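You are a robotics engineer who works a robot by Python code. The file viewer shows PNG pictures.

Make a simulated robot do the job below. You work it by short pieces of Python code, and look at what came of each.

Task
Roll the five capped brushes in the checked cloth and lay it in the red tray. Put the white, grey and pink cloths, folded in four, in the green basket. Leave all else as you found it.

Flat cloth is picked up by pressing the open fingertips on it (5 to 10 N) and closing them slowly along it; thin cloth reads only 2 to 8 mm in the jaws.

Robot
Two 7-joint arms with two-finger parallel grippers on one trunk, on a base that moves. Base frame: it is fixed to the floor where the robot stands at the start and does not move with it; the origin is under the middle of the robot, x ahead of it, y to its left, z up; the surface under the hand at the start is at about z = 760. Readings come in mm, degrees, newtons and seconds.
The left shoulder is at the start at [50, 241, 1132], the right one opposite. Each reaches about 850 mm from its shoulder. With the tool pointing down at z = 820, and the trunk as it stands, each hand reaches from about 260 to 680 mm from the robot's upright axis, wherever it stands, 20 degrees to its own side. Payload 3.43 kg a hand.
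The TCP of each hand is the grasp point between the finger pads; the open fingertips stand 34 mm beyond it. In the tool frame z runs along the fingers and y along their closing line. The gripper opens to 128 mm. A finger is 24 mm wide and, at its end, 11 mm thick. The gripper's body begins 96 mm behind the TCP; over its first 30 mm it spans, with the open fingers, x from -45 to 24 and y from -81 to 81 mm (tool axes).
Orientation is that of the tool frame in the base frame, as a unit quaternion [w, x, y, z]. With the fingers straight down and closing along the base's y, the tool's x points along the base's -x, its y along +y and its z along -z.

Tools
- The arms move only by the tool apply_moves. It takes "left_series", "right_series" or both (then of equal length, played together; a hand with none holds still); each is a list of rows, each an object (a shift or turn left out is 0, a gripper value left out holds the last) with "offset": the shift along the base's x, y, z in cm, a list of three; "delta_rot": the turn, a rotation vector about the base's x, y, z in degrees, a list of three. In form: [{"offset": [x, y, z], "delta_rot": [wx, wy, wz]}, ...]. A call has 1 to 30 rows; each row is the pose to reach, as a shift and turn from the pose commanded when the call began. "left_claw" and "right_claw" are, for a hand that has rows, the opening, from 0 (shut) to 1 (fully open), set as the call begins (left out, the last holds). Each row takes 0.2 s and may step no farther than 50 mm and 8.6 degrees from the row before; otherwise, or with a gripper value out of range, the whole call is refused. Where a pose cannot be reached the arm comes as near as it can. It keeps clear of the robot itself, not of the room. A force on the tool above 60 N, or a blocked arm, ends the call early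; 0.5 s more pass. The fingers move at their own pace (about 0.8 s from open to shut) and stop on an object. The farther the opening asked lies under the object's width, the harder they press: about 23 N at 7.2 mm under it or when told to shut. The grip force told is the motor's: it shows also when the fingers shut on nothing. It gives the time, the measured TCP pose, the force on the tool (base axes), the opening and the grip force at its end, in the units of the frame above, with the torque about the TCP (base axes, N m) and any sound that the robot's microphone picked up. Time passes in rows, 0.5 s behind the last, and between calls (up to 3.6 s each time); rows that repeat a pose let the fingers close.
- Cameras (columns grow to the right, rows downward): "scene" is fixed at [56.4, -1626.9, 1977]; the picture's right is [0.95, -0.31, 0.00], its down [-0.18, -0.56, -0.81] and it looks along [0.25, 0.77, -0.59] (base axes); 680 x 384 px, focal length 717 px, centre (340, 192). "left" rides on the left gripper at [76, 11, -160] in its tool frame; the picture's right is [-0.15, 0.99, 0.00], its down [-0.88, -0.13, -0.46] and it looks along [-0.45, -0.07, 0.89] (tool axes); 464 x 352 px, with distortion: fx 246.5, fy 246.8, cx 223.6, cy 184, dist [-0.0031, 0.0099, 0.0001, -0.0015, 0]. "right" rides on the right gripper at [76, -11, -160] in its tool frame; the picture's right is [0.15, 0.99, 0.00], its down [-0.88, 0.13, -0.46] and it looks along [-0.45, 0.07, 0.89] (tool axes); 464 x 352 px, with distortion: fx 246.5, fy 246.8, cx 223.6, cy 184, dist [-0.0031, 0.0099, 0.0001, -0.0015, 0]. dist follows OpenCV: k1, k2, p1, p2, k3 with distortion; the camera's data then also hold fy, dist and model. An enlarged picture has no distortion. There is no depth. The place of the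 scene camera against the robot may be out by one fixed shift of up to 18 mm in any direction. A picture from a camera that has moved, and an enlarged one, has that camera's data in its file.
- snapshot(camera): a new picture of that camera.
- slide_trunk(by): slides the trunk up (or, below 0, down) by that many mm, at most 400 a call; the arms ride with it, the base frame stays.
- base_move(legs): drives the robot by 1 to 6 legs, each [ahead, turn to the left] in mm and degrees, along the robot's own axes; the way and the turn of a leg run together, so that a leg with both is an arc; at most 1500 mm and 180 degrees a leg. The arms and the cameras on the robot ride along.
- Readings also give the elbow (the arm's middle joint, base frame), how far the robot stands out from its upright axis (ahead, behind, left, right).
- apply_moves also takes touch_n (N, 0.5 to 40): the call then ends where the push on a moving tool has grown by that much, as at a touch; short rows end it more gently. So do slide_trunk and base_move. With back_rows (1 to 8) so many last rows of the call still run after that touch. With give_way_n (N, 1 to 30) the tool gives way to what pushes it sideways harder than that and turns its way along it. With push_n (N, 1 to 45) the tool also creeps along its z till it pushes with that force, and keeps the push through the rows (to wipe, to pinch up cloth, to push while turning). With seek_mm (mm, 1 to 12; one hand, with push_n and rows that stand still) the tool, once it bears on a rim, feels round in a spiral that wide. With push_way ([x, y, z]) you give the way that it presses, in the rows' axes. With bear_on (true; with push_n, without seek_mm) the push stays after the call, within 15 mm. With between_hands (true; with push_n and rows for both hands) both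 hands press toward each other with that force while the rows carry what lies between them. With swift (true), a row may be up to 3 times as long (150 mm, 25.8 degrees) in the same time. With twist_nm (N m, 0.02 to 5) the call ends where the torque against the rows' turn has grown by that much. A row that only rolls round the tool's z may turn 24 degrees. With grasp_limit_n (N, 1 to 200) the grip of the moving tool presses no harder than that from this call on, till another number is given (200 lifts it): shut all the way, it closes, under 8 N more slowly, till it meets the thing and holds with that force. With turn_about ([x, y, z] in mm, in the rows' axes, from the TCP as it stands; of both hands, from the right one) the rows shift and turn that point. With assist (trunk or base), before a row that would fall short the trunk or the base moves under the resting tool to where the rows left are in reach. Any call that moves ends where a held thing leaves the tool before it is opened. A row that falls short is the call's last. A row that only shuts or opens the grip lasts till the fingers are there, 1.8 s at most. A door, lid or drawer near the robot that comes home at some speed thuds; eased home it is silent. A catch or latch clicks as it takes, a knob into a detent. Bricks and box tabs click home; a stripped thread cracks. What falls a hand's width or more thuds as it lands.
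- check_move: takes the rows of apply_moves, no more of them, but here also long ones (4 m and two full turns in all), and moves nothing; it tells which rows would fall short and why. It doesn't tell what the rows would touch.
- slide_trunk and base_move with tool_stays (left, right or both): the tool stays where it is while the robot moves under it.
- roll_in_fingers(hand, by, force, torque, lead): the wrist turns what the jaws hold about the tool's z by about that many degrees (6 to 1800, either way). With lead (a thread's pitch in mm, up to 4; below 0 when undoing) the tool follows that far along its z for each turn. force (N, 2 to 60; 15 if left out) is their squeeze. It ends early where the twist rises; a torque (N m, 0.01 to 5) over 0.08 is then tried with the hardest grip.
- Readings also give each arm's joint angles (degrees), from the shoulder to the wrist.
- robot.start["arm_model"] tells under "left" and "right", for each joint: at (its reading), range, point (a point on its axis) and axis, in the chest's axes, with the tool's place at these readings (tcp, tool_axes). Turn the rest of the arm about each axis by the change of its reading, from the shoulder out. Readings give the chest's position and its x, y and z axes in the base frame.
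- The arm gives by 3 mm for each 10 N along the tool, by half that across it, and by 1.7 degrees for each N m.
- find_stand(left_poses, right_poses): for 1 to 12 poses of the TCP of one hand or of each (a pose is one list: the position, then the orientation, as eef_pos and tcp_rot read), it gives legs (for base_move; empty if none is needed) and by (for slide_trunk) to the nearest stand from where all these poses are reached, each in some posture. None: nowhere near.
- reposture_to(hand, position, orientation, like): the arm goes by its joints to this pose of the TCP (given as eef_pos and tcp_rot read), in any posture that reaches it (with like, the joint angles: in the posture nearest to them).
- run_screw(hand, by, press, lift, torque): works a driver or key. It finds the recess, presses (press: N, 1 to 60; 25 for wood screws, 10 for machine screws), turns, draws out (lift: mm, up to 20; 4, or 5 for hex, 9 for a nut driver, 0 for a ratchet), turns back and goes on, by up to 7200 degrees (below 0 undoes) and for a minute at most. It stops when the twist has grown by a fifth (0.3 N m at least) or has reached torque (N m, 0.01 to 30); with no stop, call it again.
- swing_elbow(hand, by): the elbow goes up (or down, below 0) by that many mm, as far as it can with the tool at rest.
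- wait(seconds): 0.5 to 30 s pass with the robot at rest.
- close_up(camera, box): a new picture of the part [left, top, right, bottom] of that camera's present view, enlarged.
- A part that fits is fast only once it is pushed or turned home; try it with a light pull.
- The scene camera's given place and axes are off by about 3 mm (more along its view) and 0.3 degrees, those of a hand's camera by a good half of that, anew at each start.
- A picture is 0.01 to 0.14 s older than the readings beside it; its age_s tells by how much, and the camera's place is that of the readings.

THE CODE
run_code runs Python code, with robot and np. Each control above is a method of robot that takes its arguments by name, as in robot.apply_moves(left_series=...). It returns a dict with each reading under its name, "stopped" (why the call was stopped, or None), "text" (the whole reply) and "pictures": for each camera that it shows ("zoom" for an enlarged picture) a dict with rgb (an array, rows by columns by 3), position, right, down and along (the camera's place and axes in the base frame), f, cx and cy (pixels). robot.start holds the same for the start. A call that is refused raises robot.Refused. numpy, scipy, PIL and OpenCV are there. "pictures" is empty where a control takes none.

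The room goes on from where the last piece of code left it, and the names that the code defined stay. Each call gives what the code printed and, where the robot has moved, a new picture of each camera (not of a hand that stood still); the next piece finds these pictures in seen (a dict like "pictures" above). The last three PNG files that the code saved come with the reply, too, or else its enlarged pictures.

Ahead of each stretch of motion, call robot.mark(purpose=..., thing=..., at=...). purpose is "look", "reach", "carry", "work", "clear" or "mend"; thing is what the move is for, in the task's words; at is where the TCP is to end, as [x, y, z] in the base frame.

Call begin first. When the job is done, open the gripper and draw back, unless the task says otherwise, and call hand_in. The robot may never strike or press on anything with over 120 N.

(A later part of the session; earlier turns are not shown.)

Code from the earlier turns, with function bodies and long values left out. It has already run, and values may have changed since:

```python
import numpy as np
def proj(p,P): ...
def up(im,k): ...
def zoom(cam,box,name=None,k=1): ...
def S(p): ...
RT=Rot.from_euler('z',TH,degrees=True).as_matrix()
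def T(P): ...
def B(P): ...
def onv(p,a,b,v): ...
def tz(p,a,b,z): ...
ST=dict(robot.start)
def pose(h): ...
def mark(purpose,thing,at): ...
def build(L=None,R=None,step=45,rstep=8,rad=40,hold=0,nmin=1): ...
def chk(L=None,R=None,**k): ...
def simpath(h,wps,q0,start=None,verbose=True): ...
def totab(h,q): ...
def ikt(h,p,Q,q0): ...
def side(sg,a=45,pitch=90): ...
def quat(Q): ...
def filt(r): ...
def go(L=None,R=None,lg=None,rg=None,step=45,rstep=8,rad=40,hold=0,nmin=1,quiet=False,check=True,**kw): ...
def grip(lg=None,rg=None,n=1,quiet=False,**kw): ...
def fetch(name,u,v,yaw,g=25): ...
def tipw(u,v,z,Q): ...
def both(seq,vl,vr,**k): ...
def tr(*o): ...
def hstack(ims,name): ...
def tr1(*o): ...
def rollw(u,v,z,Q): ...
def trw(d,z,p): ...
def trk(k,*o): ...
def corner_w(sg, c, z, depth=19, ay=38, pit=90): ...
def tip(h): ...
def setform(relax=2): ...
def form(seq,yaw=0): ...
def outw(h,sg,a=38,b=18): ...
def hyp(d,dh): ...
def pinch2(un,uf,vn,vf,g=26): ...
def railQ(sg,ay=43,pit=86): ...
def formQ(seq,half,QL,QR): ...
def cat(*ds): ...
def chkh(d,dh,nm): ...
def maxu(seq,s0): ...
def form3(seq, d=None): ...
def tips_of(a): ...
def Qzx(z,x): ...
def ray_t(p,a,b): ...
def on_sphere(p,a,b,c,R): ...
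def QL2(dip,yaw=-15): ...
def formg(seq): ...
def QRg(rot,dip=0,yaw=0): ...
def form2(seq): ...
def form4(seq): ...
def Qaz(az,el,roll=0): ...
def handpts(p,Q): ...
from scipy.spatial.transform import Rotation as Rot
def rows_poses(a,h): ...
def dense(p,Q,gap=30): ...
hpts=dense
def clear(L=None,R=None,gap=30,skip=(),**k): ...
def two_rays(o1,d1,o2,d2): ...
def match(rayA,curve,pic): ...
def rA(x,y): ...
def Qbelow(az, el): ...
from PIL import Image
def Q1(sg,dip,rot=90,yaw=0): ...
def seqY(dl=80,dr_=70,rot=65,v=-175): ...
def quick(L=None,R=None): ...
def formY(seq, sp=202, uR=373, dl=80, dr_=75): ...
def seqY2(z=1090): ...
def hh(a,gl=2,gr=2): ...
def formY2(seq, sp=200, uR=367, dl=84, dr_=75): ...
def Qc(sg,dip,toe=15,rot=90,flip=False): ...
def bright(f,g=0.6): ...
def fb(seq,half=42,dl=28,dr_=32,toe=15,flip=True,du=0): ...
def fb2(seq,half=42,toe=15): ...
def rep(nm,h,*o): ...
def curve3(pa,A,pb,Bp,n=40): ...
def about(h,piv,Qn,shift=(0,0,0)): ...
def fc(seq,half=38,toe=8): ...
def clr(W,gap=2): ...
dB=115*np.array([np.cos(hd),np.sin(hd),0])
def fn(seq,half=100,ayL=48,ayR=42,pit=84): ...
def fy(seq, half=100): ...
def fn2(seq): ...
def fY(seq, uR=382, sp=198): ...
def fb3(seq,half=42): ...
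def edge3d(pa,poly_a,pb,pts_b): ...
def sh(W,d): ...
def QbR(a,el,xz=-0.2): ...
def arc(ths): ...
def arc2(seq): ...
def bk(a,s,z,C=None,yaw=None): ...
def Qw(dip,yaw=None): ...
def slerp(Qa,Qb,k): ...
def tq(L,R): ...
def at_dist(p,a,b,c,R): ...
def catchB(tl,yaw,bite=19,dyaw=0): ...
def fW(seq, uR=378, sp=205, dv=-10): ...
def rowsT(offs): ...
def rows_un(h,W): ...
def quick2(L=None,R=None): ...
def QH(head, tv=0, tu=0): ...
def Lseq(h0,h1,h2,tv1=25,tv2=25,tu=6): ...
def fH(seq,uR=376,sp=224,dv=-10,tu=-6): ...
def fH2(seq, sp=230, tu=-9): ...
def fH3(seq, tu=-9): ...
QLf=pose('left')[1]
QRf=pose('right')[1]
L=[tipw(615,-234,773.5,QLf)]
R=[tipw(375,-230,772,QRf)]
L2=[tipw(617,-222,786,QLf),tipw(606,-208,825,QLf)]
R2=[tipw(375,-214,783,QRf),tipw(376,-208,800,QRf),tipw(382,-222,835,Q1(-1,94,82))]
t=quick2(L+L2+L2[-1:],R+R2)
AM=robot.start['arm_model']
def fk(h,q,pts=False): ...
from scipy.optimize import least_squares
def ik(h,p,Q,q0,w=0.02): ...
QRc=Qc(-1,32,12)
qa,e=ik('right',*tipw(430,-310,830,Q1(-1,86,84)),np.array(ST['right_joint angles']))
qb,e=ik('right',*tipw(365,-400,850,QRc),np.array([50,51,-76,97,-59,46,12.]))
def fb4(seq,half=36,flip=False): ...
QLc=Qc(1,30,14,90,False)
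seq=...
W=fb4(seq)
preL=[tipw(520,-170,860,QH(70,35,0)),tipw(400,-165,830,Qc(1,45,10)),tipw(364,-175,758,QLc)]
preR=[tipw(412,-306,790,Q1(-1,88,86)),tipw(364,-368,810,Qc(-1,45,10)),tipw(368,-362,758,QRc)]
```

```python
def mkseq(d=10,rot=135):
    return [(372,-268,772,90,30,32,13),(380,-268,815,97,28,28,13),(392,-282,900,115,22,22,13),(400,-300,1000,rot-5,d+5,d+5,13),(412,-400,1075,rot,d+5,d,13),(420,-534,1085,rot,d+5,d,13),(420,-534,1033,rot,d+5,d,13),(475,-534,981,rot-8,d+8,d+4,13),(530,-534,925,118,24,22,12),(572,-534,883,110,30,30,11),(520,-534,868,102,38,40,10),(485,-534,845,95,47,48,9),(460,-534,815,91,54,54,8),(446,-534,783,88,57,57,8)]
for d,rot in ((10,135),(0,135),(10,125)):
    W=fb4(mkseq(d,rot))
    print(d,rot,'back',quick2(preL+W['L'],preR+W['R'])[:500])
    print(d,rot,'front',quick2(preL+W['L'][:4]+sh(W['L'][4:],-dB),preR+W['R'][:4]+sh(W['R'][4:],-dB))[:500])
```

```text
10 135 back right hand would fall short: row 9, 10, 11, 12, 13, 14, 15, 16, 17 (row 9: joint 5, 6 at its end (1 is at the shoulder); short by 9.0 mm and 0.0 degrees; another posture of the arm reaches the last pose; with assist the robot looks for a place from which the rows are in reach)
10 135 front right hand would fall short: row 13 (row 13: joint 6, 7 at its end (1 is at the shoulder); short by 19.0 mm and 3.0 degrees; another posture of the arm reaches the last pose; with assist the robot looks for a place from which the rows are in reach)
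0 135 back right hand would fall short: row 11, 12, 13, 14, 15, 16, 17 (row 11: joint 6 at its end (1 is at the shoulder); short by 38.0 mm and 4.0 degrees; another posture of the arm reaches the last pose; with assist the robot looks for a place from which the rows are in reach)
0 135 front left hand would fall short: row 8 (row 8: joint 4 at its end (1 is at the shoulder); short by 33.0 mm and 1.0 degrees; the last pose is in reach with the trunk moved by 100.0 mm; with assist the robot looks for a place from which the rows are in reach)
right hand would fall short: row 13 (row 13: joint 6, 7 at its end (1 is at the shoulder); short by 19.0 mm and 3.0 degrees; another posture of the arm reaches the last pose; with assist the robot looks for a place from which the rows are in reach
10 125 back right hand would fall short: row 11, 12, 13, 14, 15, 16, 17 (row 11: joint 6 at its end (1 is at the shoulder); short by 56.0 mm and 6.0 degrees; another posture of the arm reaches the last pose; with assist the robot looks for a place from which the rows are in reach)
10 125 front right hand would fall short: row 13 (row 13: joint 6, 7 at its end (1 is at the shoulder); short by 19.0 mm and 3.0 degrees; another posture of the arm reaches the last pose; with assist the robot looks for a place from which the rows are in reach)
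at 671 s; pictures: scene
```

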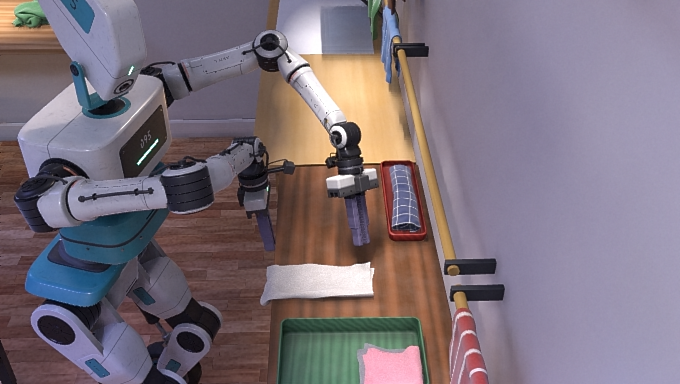

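```python
def track(h,W,q0,shift=0):
    q=np.array(q0,float); out=[]
    for p,Q in W:
        q,e=ik(h,p-shift*dB/115,Q,q,0.05); out.append((q.astype(int).tolist(),e))
    return out
sq=mkseq(10,135); sq[8]=(530,-534,925,112,24,22,14); sq[9]=(570,-534,885,102,30,30,14); sq[10]=(520,-534,868,97,38,40,12)
W=fb4(sq)
o=track('right',W['R'][:4],[50,51,-76,97,-59,46,12]); o+=track('right',W['R'][4:],o[-1][0],115)
o2=track('right',W['R'][:4],[50,51,-76,97,121,-46,-168]); o2+=track('right',W['R'][4:],o2[-1][0],115)
o3=track('left',W['L'][:4],[26,55,-68,124,-146,24,102]); o3+=track('left',W['L'][4:],o3[-1][0],115)
for s_,a_,b_,c_ in zip(sq,o,o2,o3): print(s_[:4],a_,b_,c_)
print(quick2(preL+W['L'][:4]+sh(W['L'][4:],-dB),preR+W['R'][:4]+sh(W['R'][4:],-dB))[:500])
```

```text
(372, -268, 772, 90) ([51, 50, -77, 99, -61, 43, 16], 0.0) ([51, 50, -77, 99, 119, -43, -164], 0.0) ([31, 61, -72, 125, -139, 18, 98], 0.1)
(380, -268, 815, 97) ([55, 49, -75, 98, -55, 50, 22], 0.0) ([55, 49, -75, 98, 125, -50, -158], 0.0) ([41, 65, -75, 127, -117, 18, 91], 0.1)
(392, -282, 900, 115) ([64, 47, -73, 92, -45, 63, 38], 0.0) ([64, 47, -73, 92, 135, -63, -142], 0.0) ([47, 64, -64, 126, -83, 28, 84], 0.1)
(400, -300, 1000, 130) ([73, 48, -70, 88, -35, 72, 55], 0.0) ([73, 48, -70, 88, 145, -72, -125], 0.0) ([57, 63, -59, 126, -73, 33, 102], 0.0)
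(412, -400, 1075, 135) ([74, 71, -65, 104, -23, 76, 61], 0.0) ([74, 71, -65, 104, 157, -76, -119], 0.0) ([67, 45, -55, 139, -105, 45, 153], 0.2)
(420, -534, 1085, 135) ([77, 69, -64, 75, -23, 102, 55], 0.1) ([77, 69, -64, 75, 157, -102, -125], 0.1) ([73, 18, -63, 118, -119, 49, 160], 0.0)
(420, -534, 1033, 135) ([71, 69, -66, 76, -24, 99, 47], 0.0) ([71, 69, -66, 76, 156, -99, -133], 0.0) ([66, 20, -67, 119, -125, 45, 158], 0.0)
(475, -534, 981, 127) ([71, 57, -68, 61, -31, 101, 35], 0.0) ([71, 57, -68, 61, 149, -101, -145], 0.0) ([66, 23, -72, 110, -117, 37, 139], 0.1)
(530, -534, 925, 112) ([72, 47, -70, 48, -40, 99, 16], 0.1) ([72, 47, -70, 49, 140, -99, -164], 0.1) ([69, 22, -78, 100, -115, 34, 121], 0.1)
(570, -534, 885, 102) ([74, 40, -72, 39, -47, 96, 4], 0.0) ([66, 36, -48, 39, 115, -102, -172], 0.6) ([71, 20, -82, 92, -112, 34, 108], 0.0)
(520, -534, 868, 97) ([71, 53, -73, 65, -52, 87, 7], 0.1) ([58, 48, -48, 65, 113, -96, -167], 0.1) ([72, 17, -85, 98, -120, 43, 116], 0.0)
(485, -534, 845, 95) ([71, 59, -75, 77, -58, 84, 9], 0.0) ([55, 54, -49, 77, 109, -93, -167], 0.0) ([75, 12, -87, 97, -117, 50, 115], 0.0)
(460, -534, 815, 91) ([68, 64, -76, 88, -63, 76, 9], 0.0) ([49, 60, -49, 88, 106, -86, -167], 0.0) ([75, 7, -91, 96, -120, 56, 118], 0.0)
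(446, -534, 783, 88) ([64, 67, -78, 93, -67, 69, 9], 0.0) ([44, 63, -50, 93, 103, -78, -168], 0.0) ([73, 4, -94, 95, -125, 58, 121], 0.0)
every row is in reach
at 671 s; pictures: scene
```

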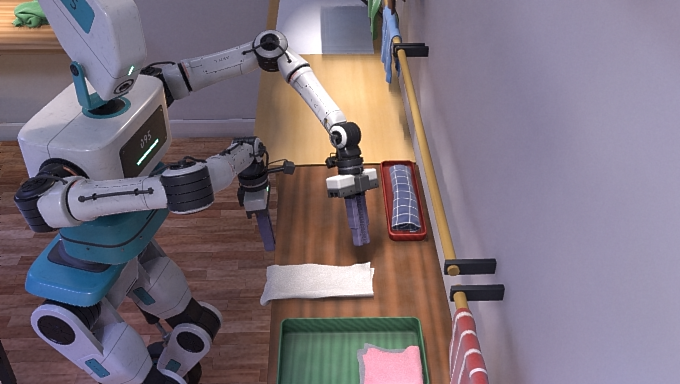

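```python
QRp=Q1(-1,88,86)
WL=[tipw(530,-175,865,QH(75,35,0)),tipw(400,-165,835,Qc(1,42,12)),tipw(366,-172,790,QLc),tipw(366,-176,762,QLc)]
WR=[tipw(400,-270,835,Q1(-1,90,84)),tipw(412,-304,800,QRp)]
a=build(WL,WR,step=35,rad=25); t=robot.check_move(**a)['text']; print(len(a['left_series']),t[:300],min(hh(a,50,13))); clear(WL,None,50,skip=('pink',),step=35,rad=25)
if 'every row' in t:
    mark('reach','white cloth',WL[-1][0])
    r=go(WL,WR,lg=50,rg=0,step=35,rad=25)
    zl=zoom('left',[130,40,330,200],'zl.png',2); zr=zoom('right',[120,80,320,230],'zr.png',2); zs2=zoom('scene',[235,240,315,315],'zs.png',2); bright('zs.png',0.8)
```

```text
20 every row is in reach 47
left {'table': (10, 18)}
t 675.8 stopped: None
left [ 359.  -147.2  779. ] z [0.21, -0.84, -0.5] x [0.97, 0.24, 0.0] gap 49.8 grip 0.1 F [ 0.8 -0.9  1.2] q [40, 73, -88, 126, -158, 5, 117]
right [ 409.7 -305.5  834. ] z [0.07, 0.03, -1.0] x [1.0, -0.0, 0.07] gap 0.0 grip 17.6 F [-1.8  2.1  0.3] q [100, 14, -111, 95, 96, -67, -117]
at 676 s; pictures: scene, right, left, zl.png, zr.png, zs.png
```

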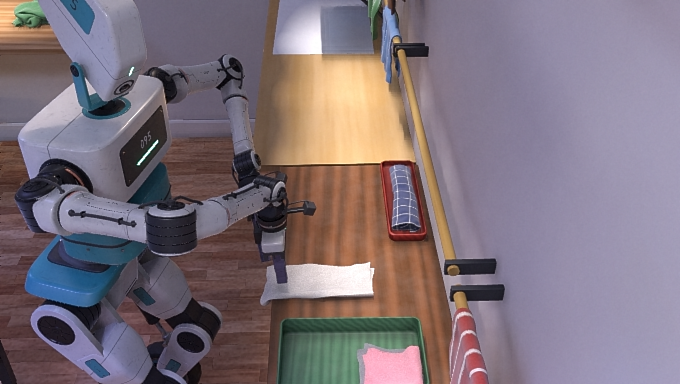

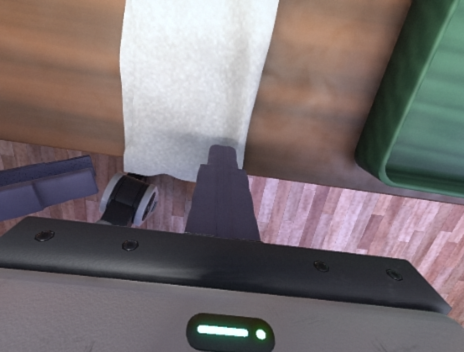

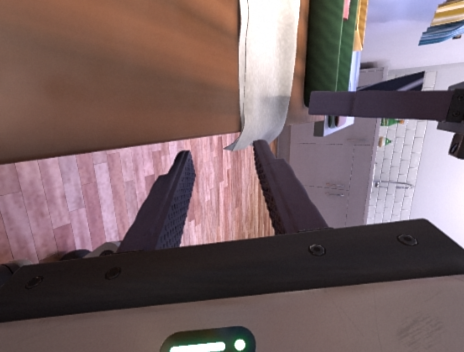

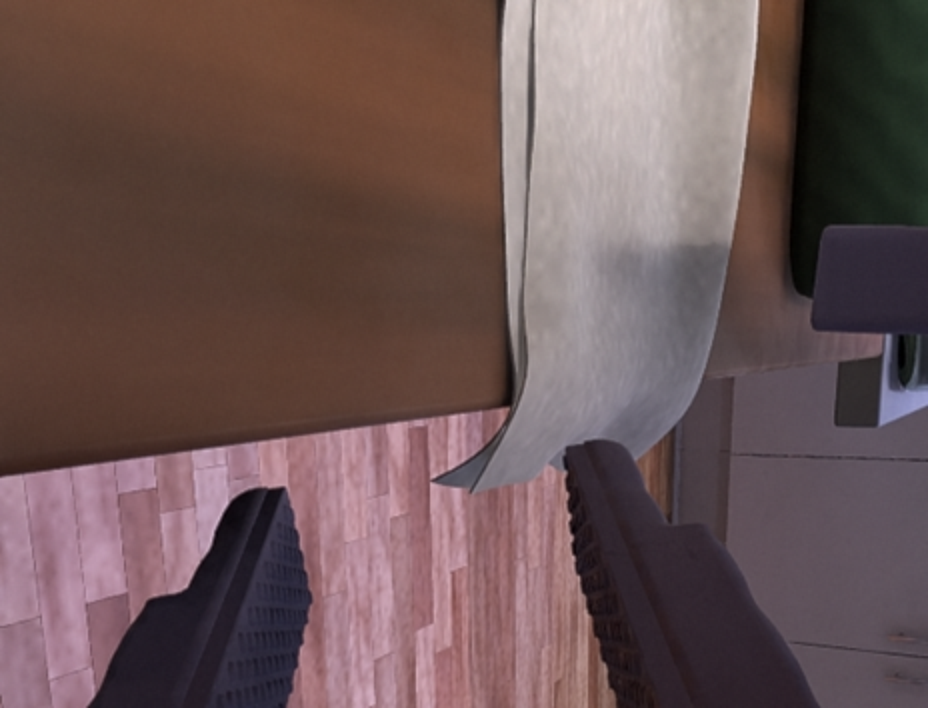

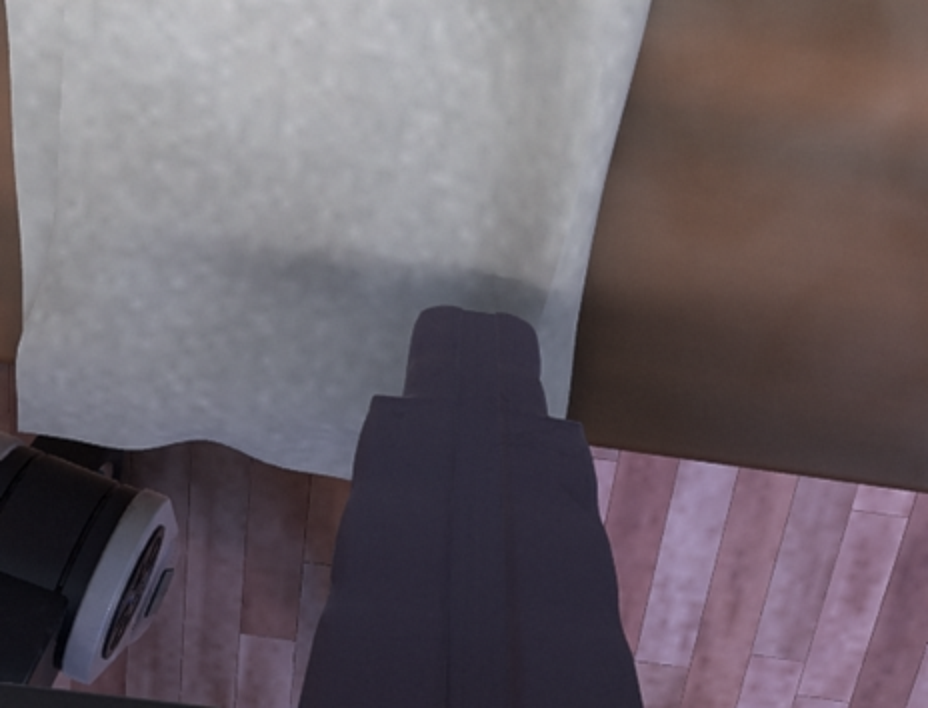

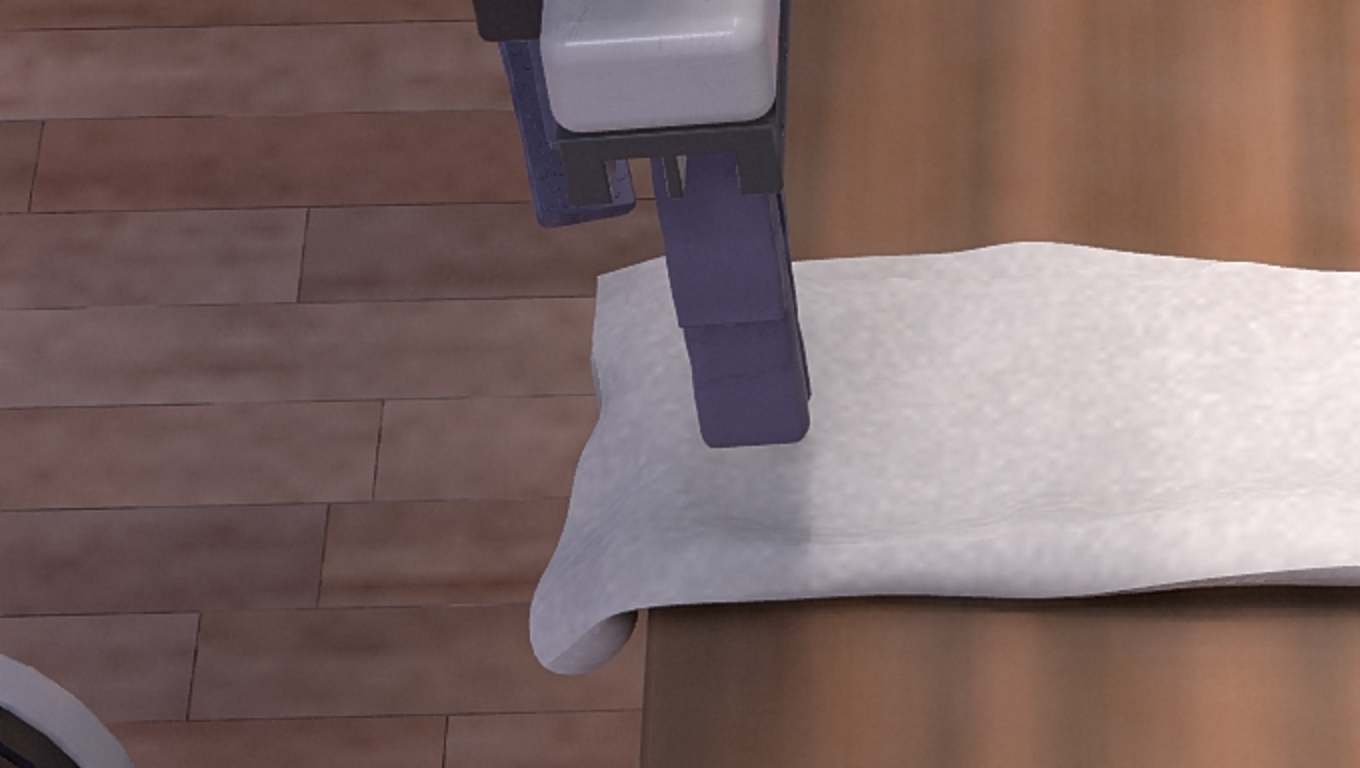

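```python
Z=S(zs2)
print('C',tr((zl,471,492),(Z,597,276)),tr((zl,471,492),(zr,18,432)))
print('D',[np.round(onv(zl,432/2,481/2,v),1).tolist() for v in (-203,-208,-213)])
print('fold end',[np.round(onv(Z,570/2,673/2,v),1).tolist() for v in (-310,-320,-328)],'edge',np.round(tz(zl,505/2,407/2,760),1),np.round(tz(zl,100/2,462/2,760),1))
WL=[tipw(371,-200,756,QLc),tipw(372,-235,755,QLc),tipw(373,-235,770,QLc)]
clear(WL,None,50,skip=('pink',),step=8,rad=3); a=build(WL,[pose('right')],step=14,rad=3); print(robot.check_move(**a)['text'],hh(a,50,1))
```

```text
C (array([ 368.2, -204.3,  753.4]), [2.1, 2.1]) (array([ 369.6, -201.4,  755.3]), [1.3, 1.3])
D [[372.5, -203.0, 744.2], [371.8, -208.0, 741.1], [371.1, -213.0, 738.1]]
fold end [[362.8, -310.0, 722.8], [364.0, -320.0, 732.8], [364.9, -328.0, 740.8]] edge [ 388.1 -207.1  760. ] [387.8 -96.6 760. ]
left {'table': (4, 11)}
every row is in reach [98, 86, 73, 61, 49, 45, 45]
at 676 s; pictures: scene
```

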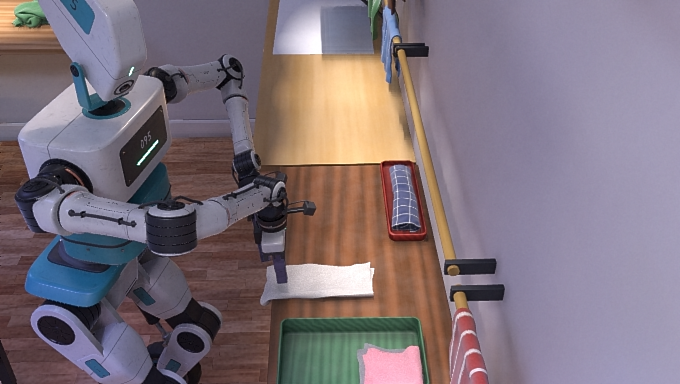

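```python
QLc=Qc(1,36,4)
WL=[tipw(369,-186,754,QLc),tipw(370.5,-205,753,QLc),tipw(371,-232,753,QLc)]
clear(WL,None,58,skip=('pink',),step=8,rad=3); a=build(WL,[pose('right')],step=12,rad=3); t=robot.check_move(**a)['text']; print(t,hh(a,58,1))
print(np.round(hpts(*WL[-1],58)[hpts(*WL[-1],58)[:,2]<775],1))
```

```text
left {'table': (3, 9)}
every row is in reach [97, 87, 77, 66, 56, 48, 44]
[[ 315.5  -82.7  763.9]
 [ 350.4  -80.3  763.9]
 [ 384.3  -77.9  763.9]
 [ 357.4 -209.4  720.6]
 [ 356.  -190.   734.7]
 [ 355.3 -179.   736.6]
 [ 352.9 -145.   757.7]
 [ 381.3 -207.7  720.6]
 [ 380.  -188.3  734.7]
 [ 379.2 -177.3  736.6]
 [ 376.8 -143.3  757.7]]
at 676 s; pictures: scene
```

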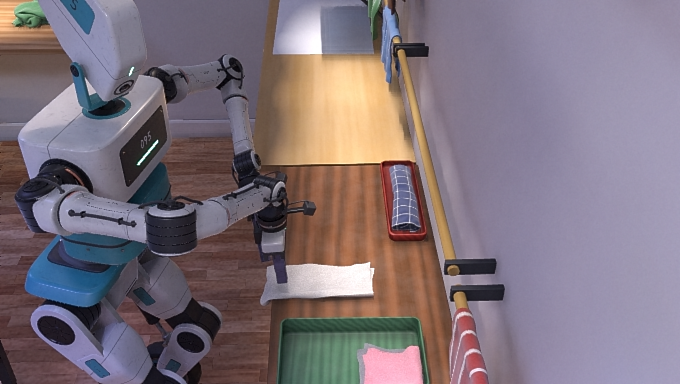

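```python
QLc=Qc(1,37,6)
WL=[tipw(369,-186,754,QLc),tipw(371,-205,753,QLc),tipw(372,-232,753,QLc)]
clear(WL,None,58,skip=('pink',),step=8,rad=3)
mark('reach','white cloth',WL[-1][0])
r=go(WL,None,lg=58,step=10,rad=3)
zl=zoom('left',[130,60,330,220],'zl.png',2); zr=zoom('right',[70,100,250,235],'zr.png',2); bright('zl.png',0.8); bright('zr.png',0.8)
```

```text
left {'table': (3, 9)}
t 677.8 stopped: None
left [ 369.3 -205.3  773.4] z [0.08, -0.79, -0.6] x [0.99, 0.1, -0.0] gap 57.8 grip 0.1 F [-0.9  0.4  0.5] q [68, 58, -109, 121, -134, 13, 104]
right [ 409.7 -305.4  833.8] z [0.07, 0.03, -1.0] x [1.0, -0.0, 0.07] gap 0.0 grip 18.4 F [-0.8  1.1  1.6] q [100, 14, -112, 95, 95, -67, -117]
at 678 s; pictures: scene, left, zl.png, zr.png
```

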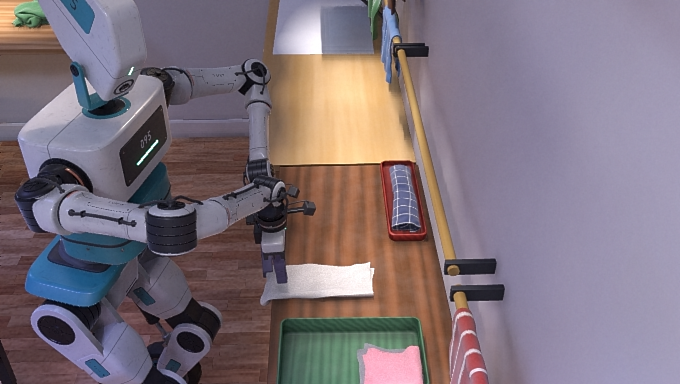

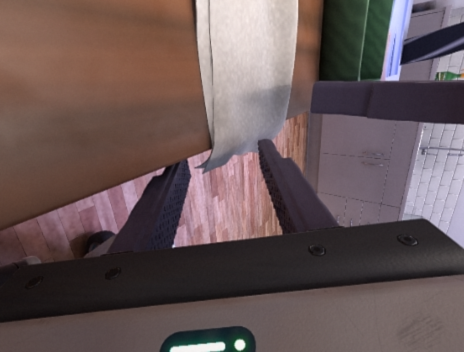

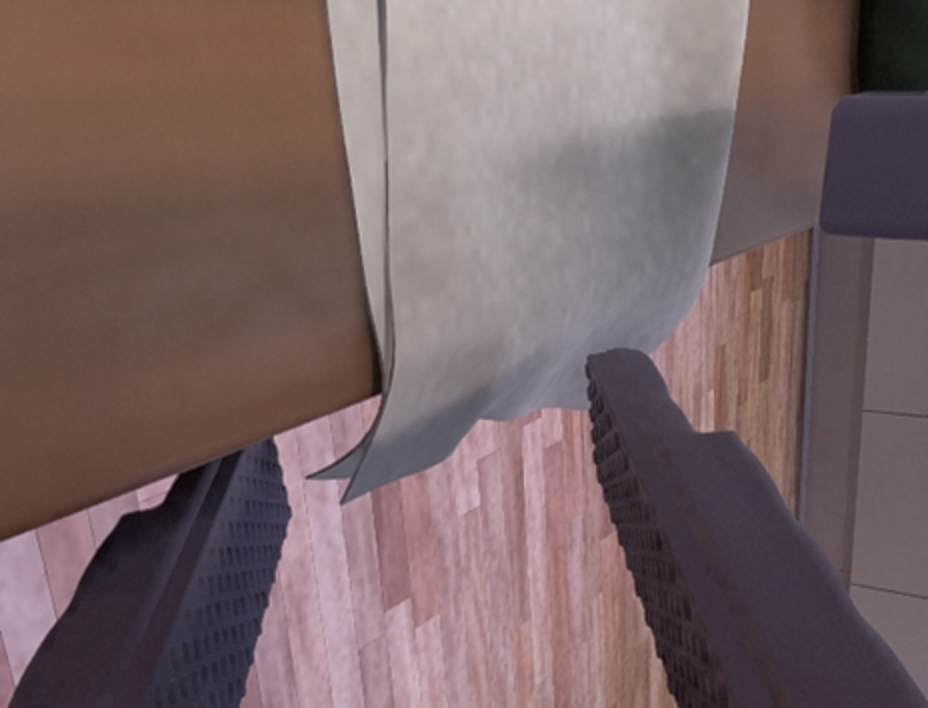

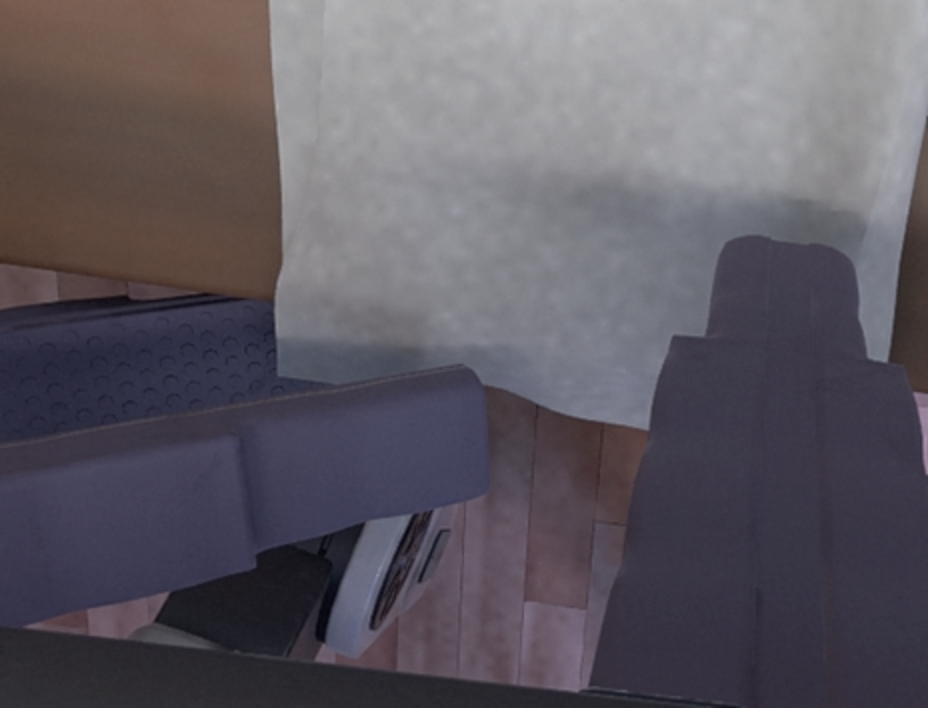

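```python
r=go([tipw(370.5,-232,768,QLc)],None,step=8,quiet=True)
zl=zoom('left',[130,60,330,220],'zl0.png',2); bright('zl0.png',0.8)
r=grip(0,None,n=4)
zl=zoom('left',[130,60,330,220],'zl.png',2); zr=zoom('right',[70,100,250,235],'zr.png',2); bright('zl.png',0.8); bright('zr.png',0.8)
```

```text
t 680.1 stopped: None
left [ 368.  -205.   788.8] z [0.09, -0.79, -0.6] x [0.99, 0.1, 0.01] gap 2.3 grip 23.1 F [ 0.7 -1.4  0.3] q [69, 60, -108, 124, -133, 15, 103]
right [ 409.6 -305.4  833.6] z [0.07, 0.03, -1.0] x [1.0, -0.0, 0.07] gap 0.0 grip 17.7 F [-0.7  1.1  1.6] q [100, 14, -112, 95, 95, -67, -117]
at 680 s; pictures: scene, left, zl0.png, zl.png, zr.png
```

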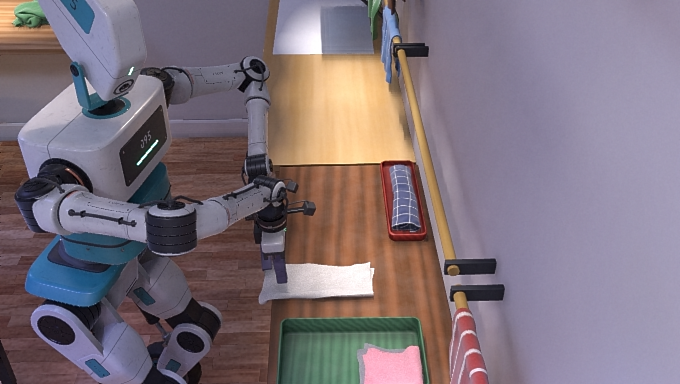

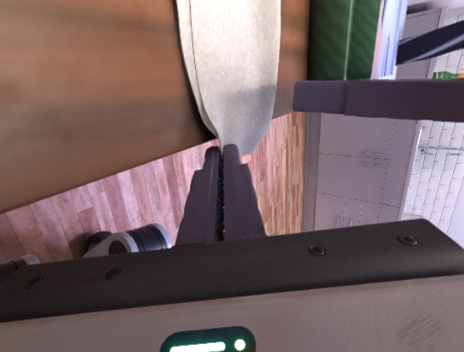

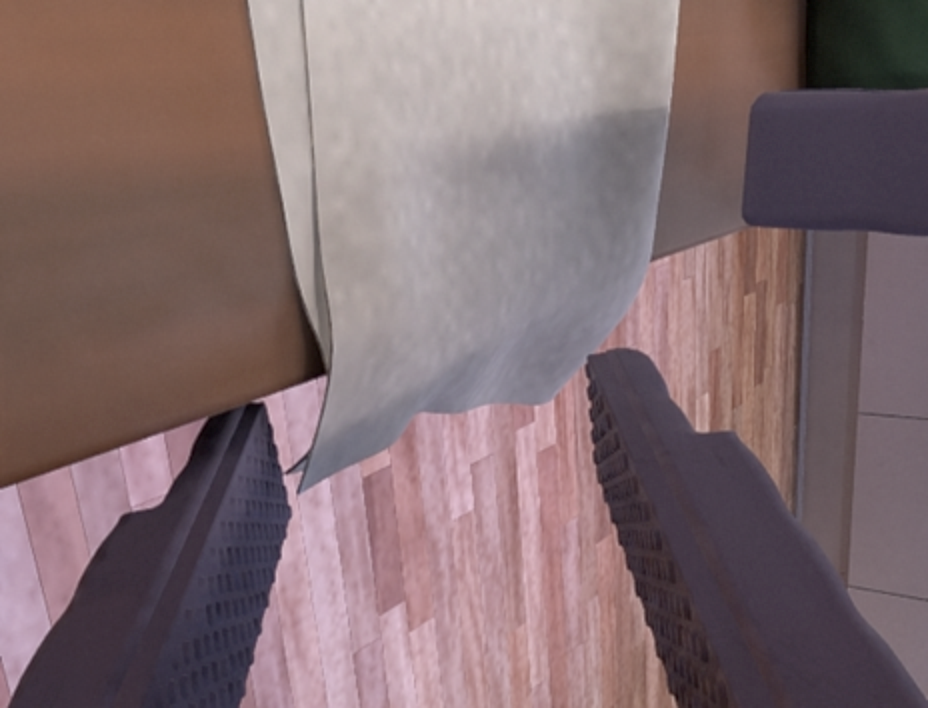

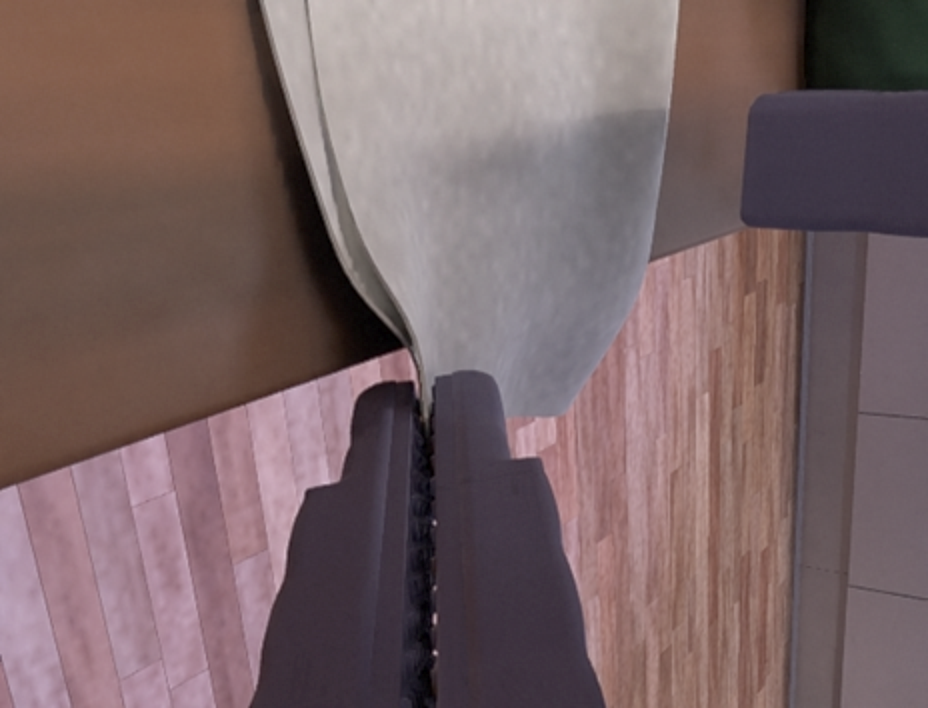

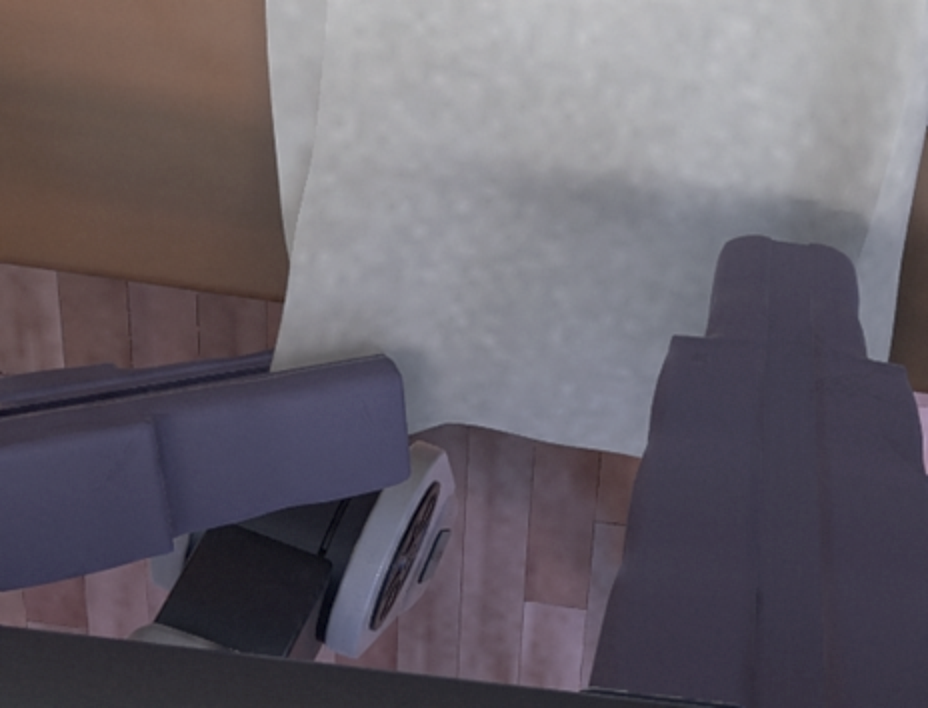

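```python
import linecache
ps={c:robot.snapshot(camera=c)['pictures'][c] for c in ('scene','left','right')}
Image.fromarray(up(ps['left']['rgb'],2)).save('l.png')
Image.fromarray(up(ps['right']['rgb'],2)).save('r.png')
print(proj(S(ps['scene']),B((400,-280,760))))
print(tip('left'),tip('right'))
print(ST.keys())
u,v=proj(S(ps['scene']),B((450,-280,760)))
z=zoom('scene',[int(u-80),int(v-50),int(u+80),int(v+45)],'s.png')
```

```text
[279.2 285.7]
[ 371.  -232.   768.3] [ 411.9 -304.3  799.7]
dict_keys(['stopped', 'text', 'time', 'left_eef_pos', 'left_tcp_rot', 'left_force', 'left_moment', 'left_finger_gap', 'left_gripper_force', 'left_joint angles', 'left_elbow', 'right_eef_pos', 'right_tcp_rot', 'right_force', 'right_moment', 'right_finger_gap', 'right_gripper_force', 'right_joint angles', 'right_elbow', 'trunk travel left (down, up)', 'robot x, y, heading', 'stands out', 'chest position', 'chest axes', 'pictures', 'arm_model', "left joints allow a turn about the tool's z of", "right joints allow a turn about the tool's z of", 'left_mean force', 'right_mean force', 'stopped in row 3 (left hand)', 'stopped in row 6 (left hand)', 'stopped in row 8 (right hand)'])
at 680 s; pictures: l.png, r.png, s.png
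```

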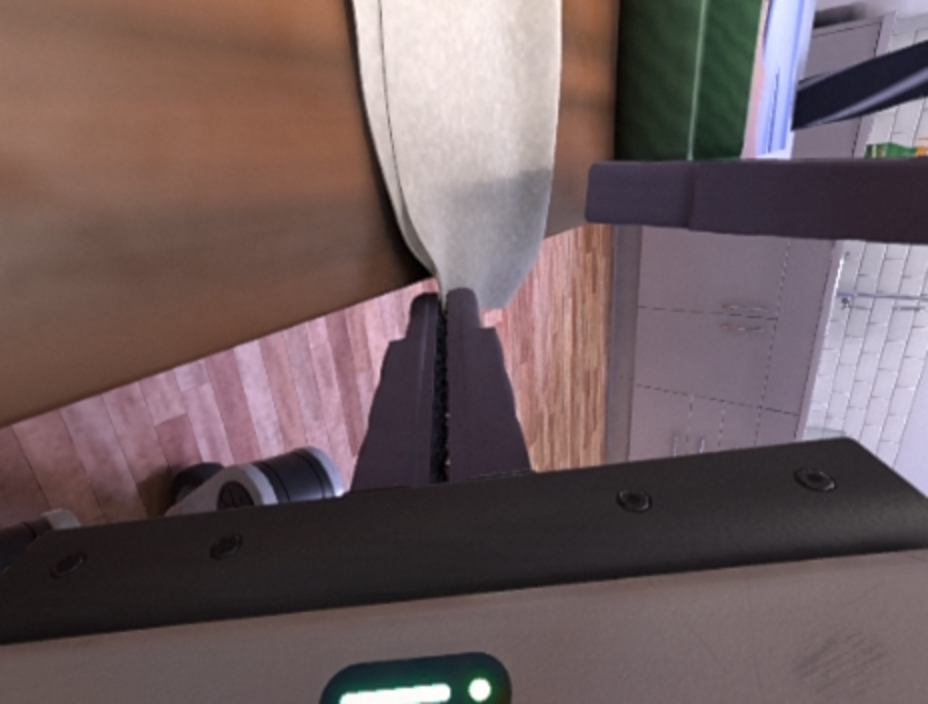

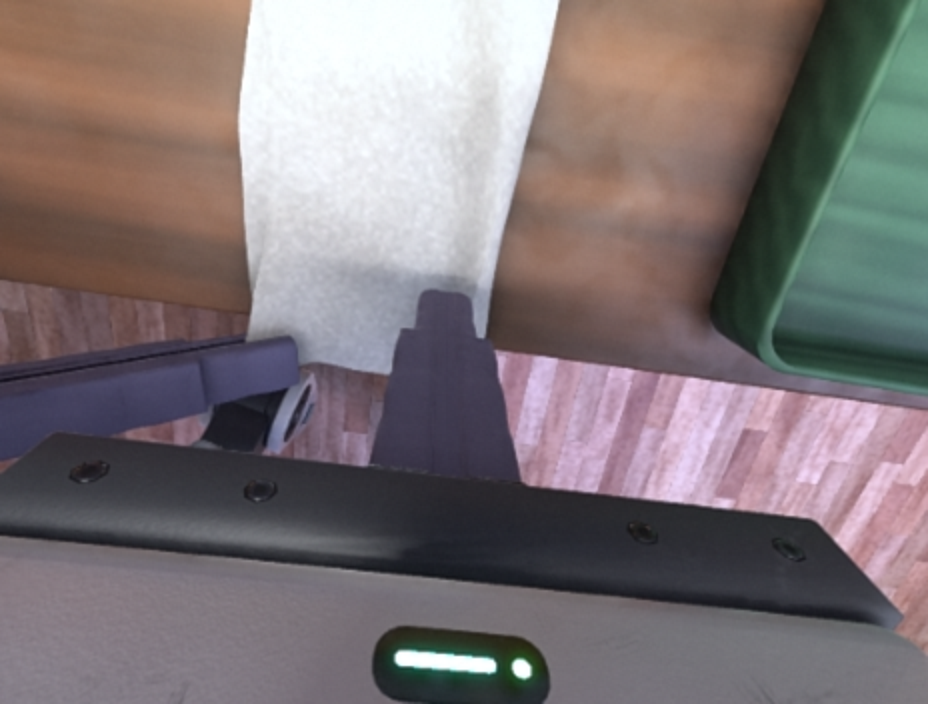

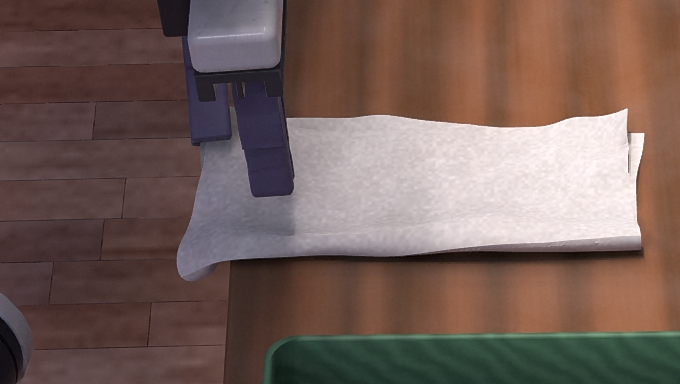

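```python
zs=S(z)
for a,b in [(178,262),(192,280),(213,262),(232,260),(204,145),(641,250),(627,109),(644,133)]:
    print((a,b), tz(zs,a,b,762).round(0), onv(zs,a,b,-325).round(0))
zl=zoom('left',[200,100,300,180],'l.png')
u,v=proj(S(ps['scene']),B((380,-290,760)))
z2=zoom('scene',[int(u-35),int(v-25),int(u+35),int(v+25)],'s.png')
```

```text
(178, 262) [ 354. -329.  762.] [ 353. -325.  758.]
(192, 280) [ 363. -344.  762.] [ 360. -325.  743.]
(213, 262) [ 374. -330.  762.] [ 374. -325.  757.]
(232, 260) [ 385. -328.  762.] [ 385. -325.  759.]
(204, 145) [ 364. -228.  762.] [ 374. -325.  851.]
(641, 250) [ 627. -329.  762.] [ 627. -325.  759.]
(627, 109) [ 627. -204.  762.] [ 616. -325.  871.]
(644, 133) [ 636. -226.  762.] [ 627. -325.  852.]
at 680 s; pictures: l.png, s.png
```

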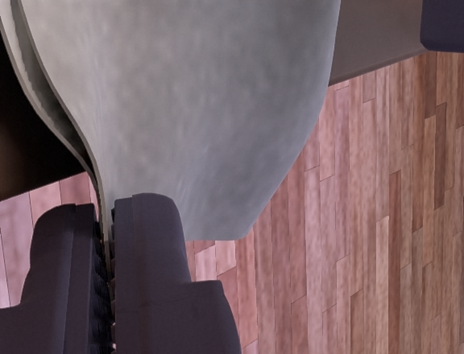

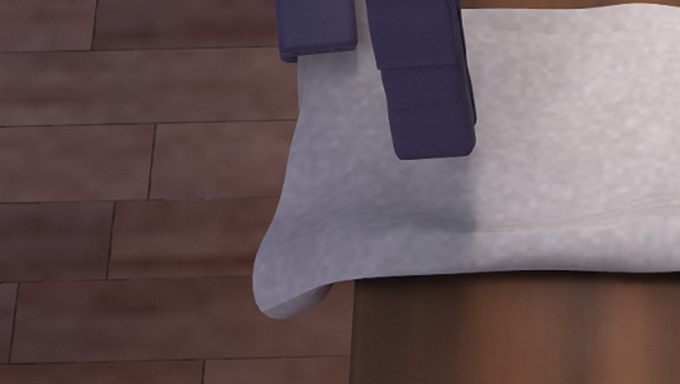

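```python
ks=sorted([k for k in linecache.cache if k.startswith('code')],key=lambda s:int(''.join(c for c in s if c.isdigit())))
mark('work','white cloth',tipw(426,-308,763,QRp)[0])
r=go(None,[tipw(410,-308,775,QRp),tipw(409,-308,763,QRp)],step=10,rad=3,hold=2)
print(tip('right'),T(ST['right_force']))
zl=zoom('left',[200,80,340,185],'l.png')
```

```text
t 681.7 stopped: None
left [ 368.  -204.9  788.8] z [0.09, -0.79, -0.6] x [0.99, 0.11, 0.01] gap 2.3 grip 23.2 F [ 0.8 -1.3  0.3] q [69, 60, -108, 124, -133, 15, 103]
right [ 407.2 -309.   796.9] z [0.07, 0.03, -1.0] x [1.0, -0.0, 0.07] gap 0.0 grip 18.2 F [ 0.7 -0.7  4.6] q [96, 14, -114, 94, 91, -64, -116]
[ 409.5 -307.9  763. ] [ 0.7 -0.7  4.6]
at 682 s; pictures: scene, right, l.png
```

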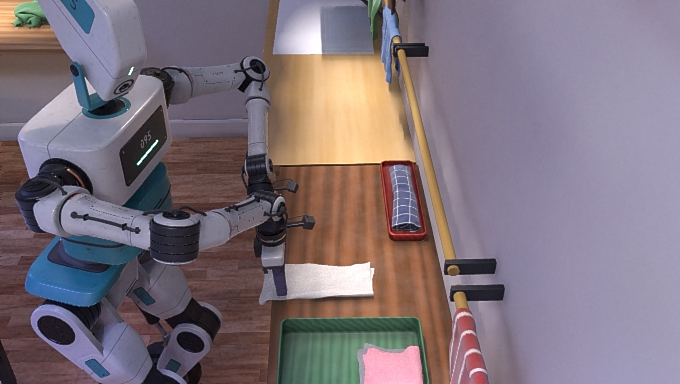

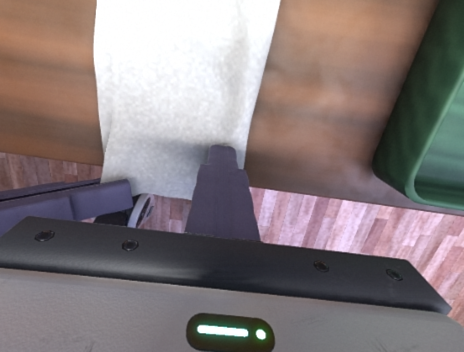

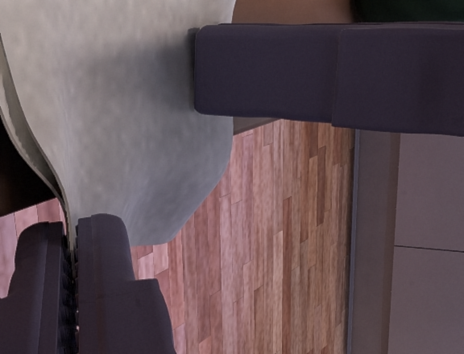

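```python
mark('work','white cloth',tipw(422,-308,763,QRp)[0])
r=go(None,[tipw(422,-308,763,QRp)],step=4,quiet=True)
print(tip('right'),T(ST['right_force']))
mark('clear','white cloth',tipw(420,-312,790,QRp)[0])
r=go(None,[tipw(422,-308,772,QRp),tipw(418,-314,792,QRp)],step=12,rad=5)
zl=zoom('left',[200,80,340,185],'l.png')
z2=zoom('scene',[int(u-35),int(v-25),int(u+35),int(v+25)],'s.png')
```

```text
[ 421.7 -308.3  762.8] [-1.7 -0.6  2.9]
t 684.3 stopped: None
left [ 368.  -205.   788.8] z [0.09, -0.79, -0.6] x [0.99, 0.11, 0.01] gap 2.3 grip 23.7 F [ 0.8 -1.2  0.3] q [69, 60, -108, 124, -133, 15, 103]
right [ 416.  -315.5  826.5] z [0.07, 0.04, -1.0] x [1.0, -0.0, 0.07] gap 0.0 grip 17.9 F [-0.6 -1.8  1.1] q [99, 16, -112, 94, 95, -66, -119]
at 684 s; pictures: scene, right, l.png, s.png
```

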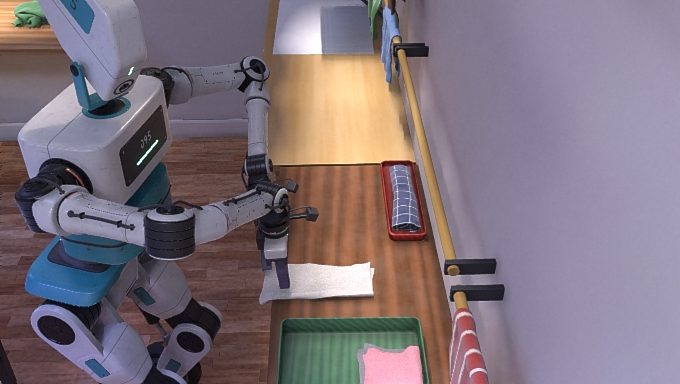

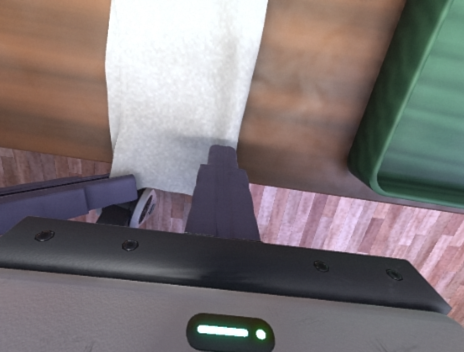

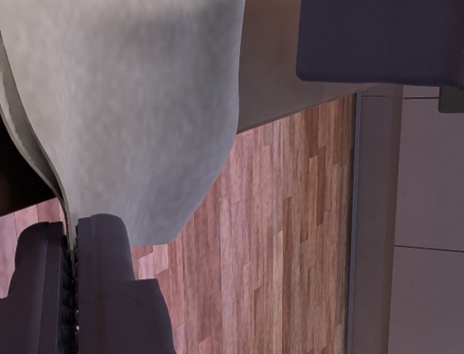

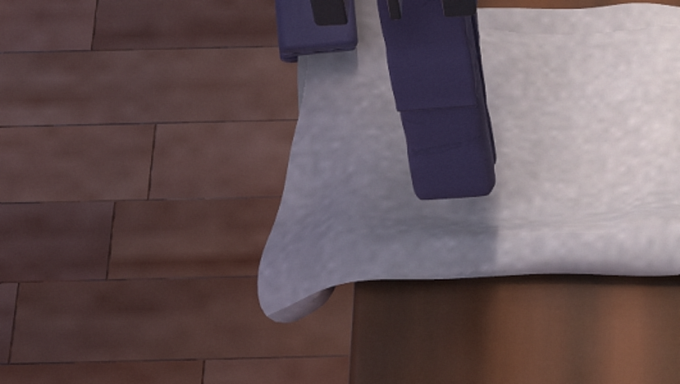

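```python
QRc=Qc(-1,33,11)
WR=[tipw(385,-345,812,Qc(-1,62,6)),tipw(364,-372,800,Qc(-1,42,10)),tipw(364,-368,752,QRc)]
clear(None,WR+[tipw(369,-330,752,QRc),tipw(370,-303,752,QRc),tipw(370,-303,770,QRc)],58,skip=('pink',),step=25,rad=15)
a=build([pose('left')],WR+[tipw(369,-330,752,QRc),tipw(370,-303,752,QRc),tipw(370,-303,770,QRc)],step=25,rad=15); print(robot.check_move(**a)['text'],np.round(hh(a,2,58)))
print(track('right',WR,ST['right_joint angles']))
```

```text
right {'table': (6, 11), 'bkL': (38, 5), 'bkN': (23, 9)}
every row is in reach [ 50  61  76  89  99 110 109 104  82  58  43  47]
[([91, 41, -104, 102, 108, -56, -137], 0.0), ([74, 57, -96, 101, 125, -48, -163], 0.1), ([39, 51, -60, 92, 117, -58, -172], 0.4)]
at 684 s; pictures: scene
```

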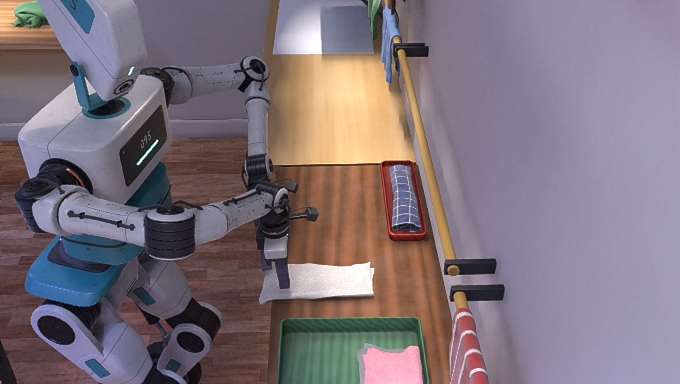

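```python
mark('reach','white cloth',WR[-1][0])
r=go(None,WR,rg=58,step=30,rad=15)
zr=zoom('right',[130,60,330,220],'zr.png',2); bright('zr.png',0.9)
zl=zoom('left',[200,80,360,200],'zl.png',2)
z2=zoom('scene',[int(u-35),int(v-20),int(u+35),int(v+30)],'s.png')
```

```text
t 686.5 stopped: None
left [ 367.9 -204.9  788.8] z [0.09, -0.79, -0.6] x [0.99, 0.11, 0.01] gap 2.3 grip 22.9 F [ 0.1 -1.3  0.5] q [69, 60, -108, 124, -133, 15, 103]
right [ 357.6 -395.7  770.1] z [0.16, 0.82, -0.55] x [0.98, -0.19, 0.0] gap 58.1 grip 0.1 F [ 1.6  3.9 -0.2] q [39, 51, -61, 92, 118, -58, -173]
at 687 s; pictures: scene, right, zr.png, zl.png, s.png
```

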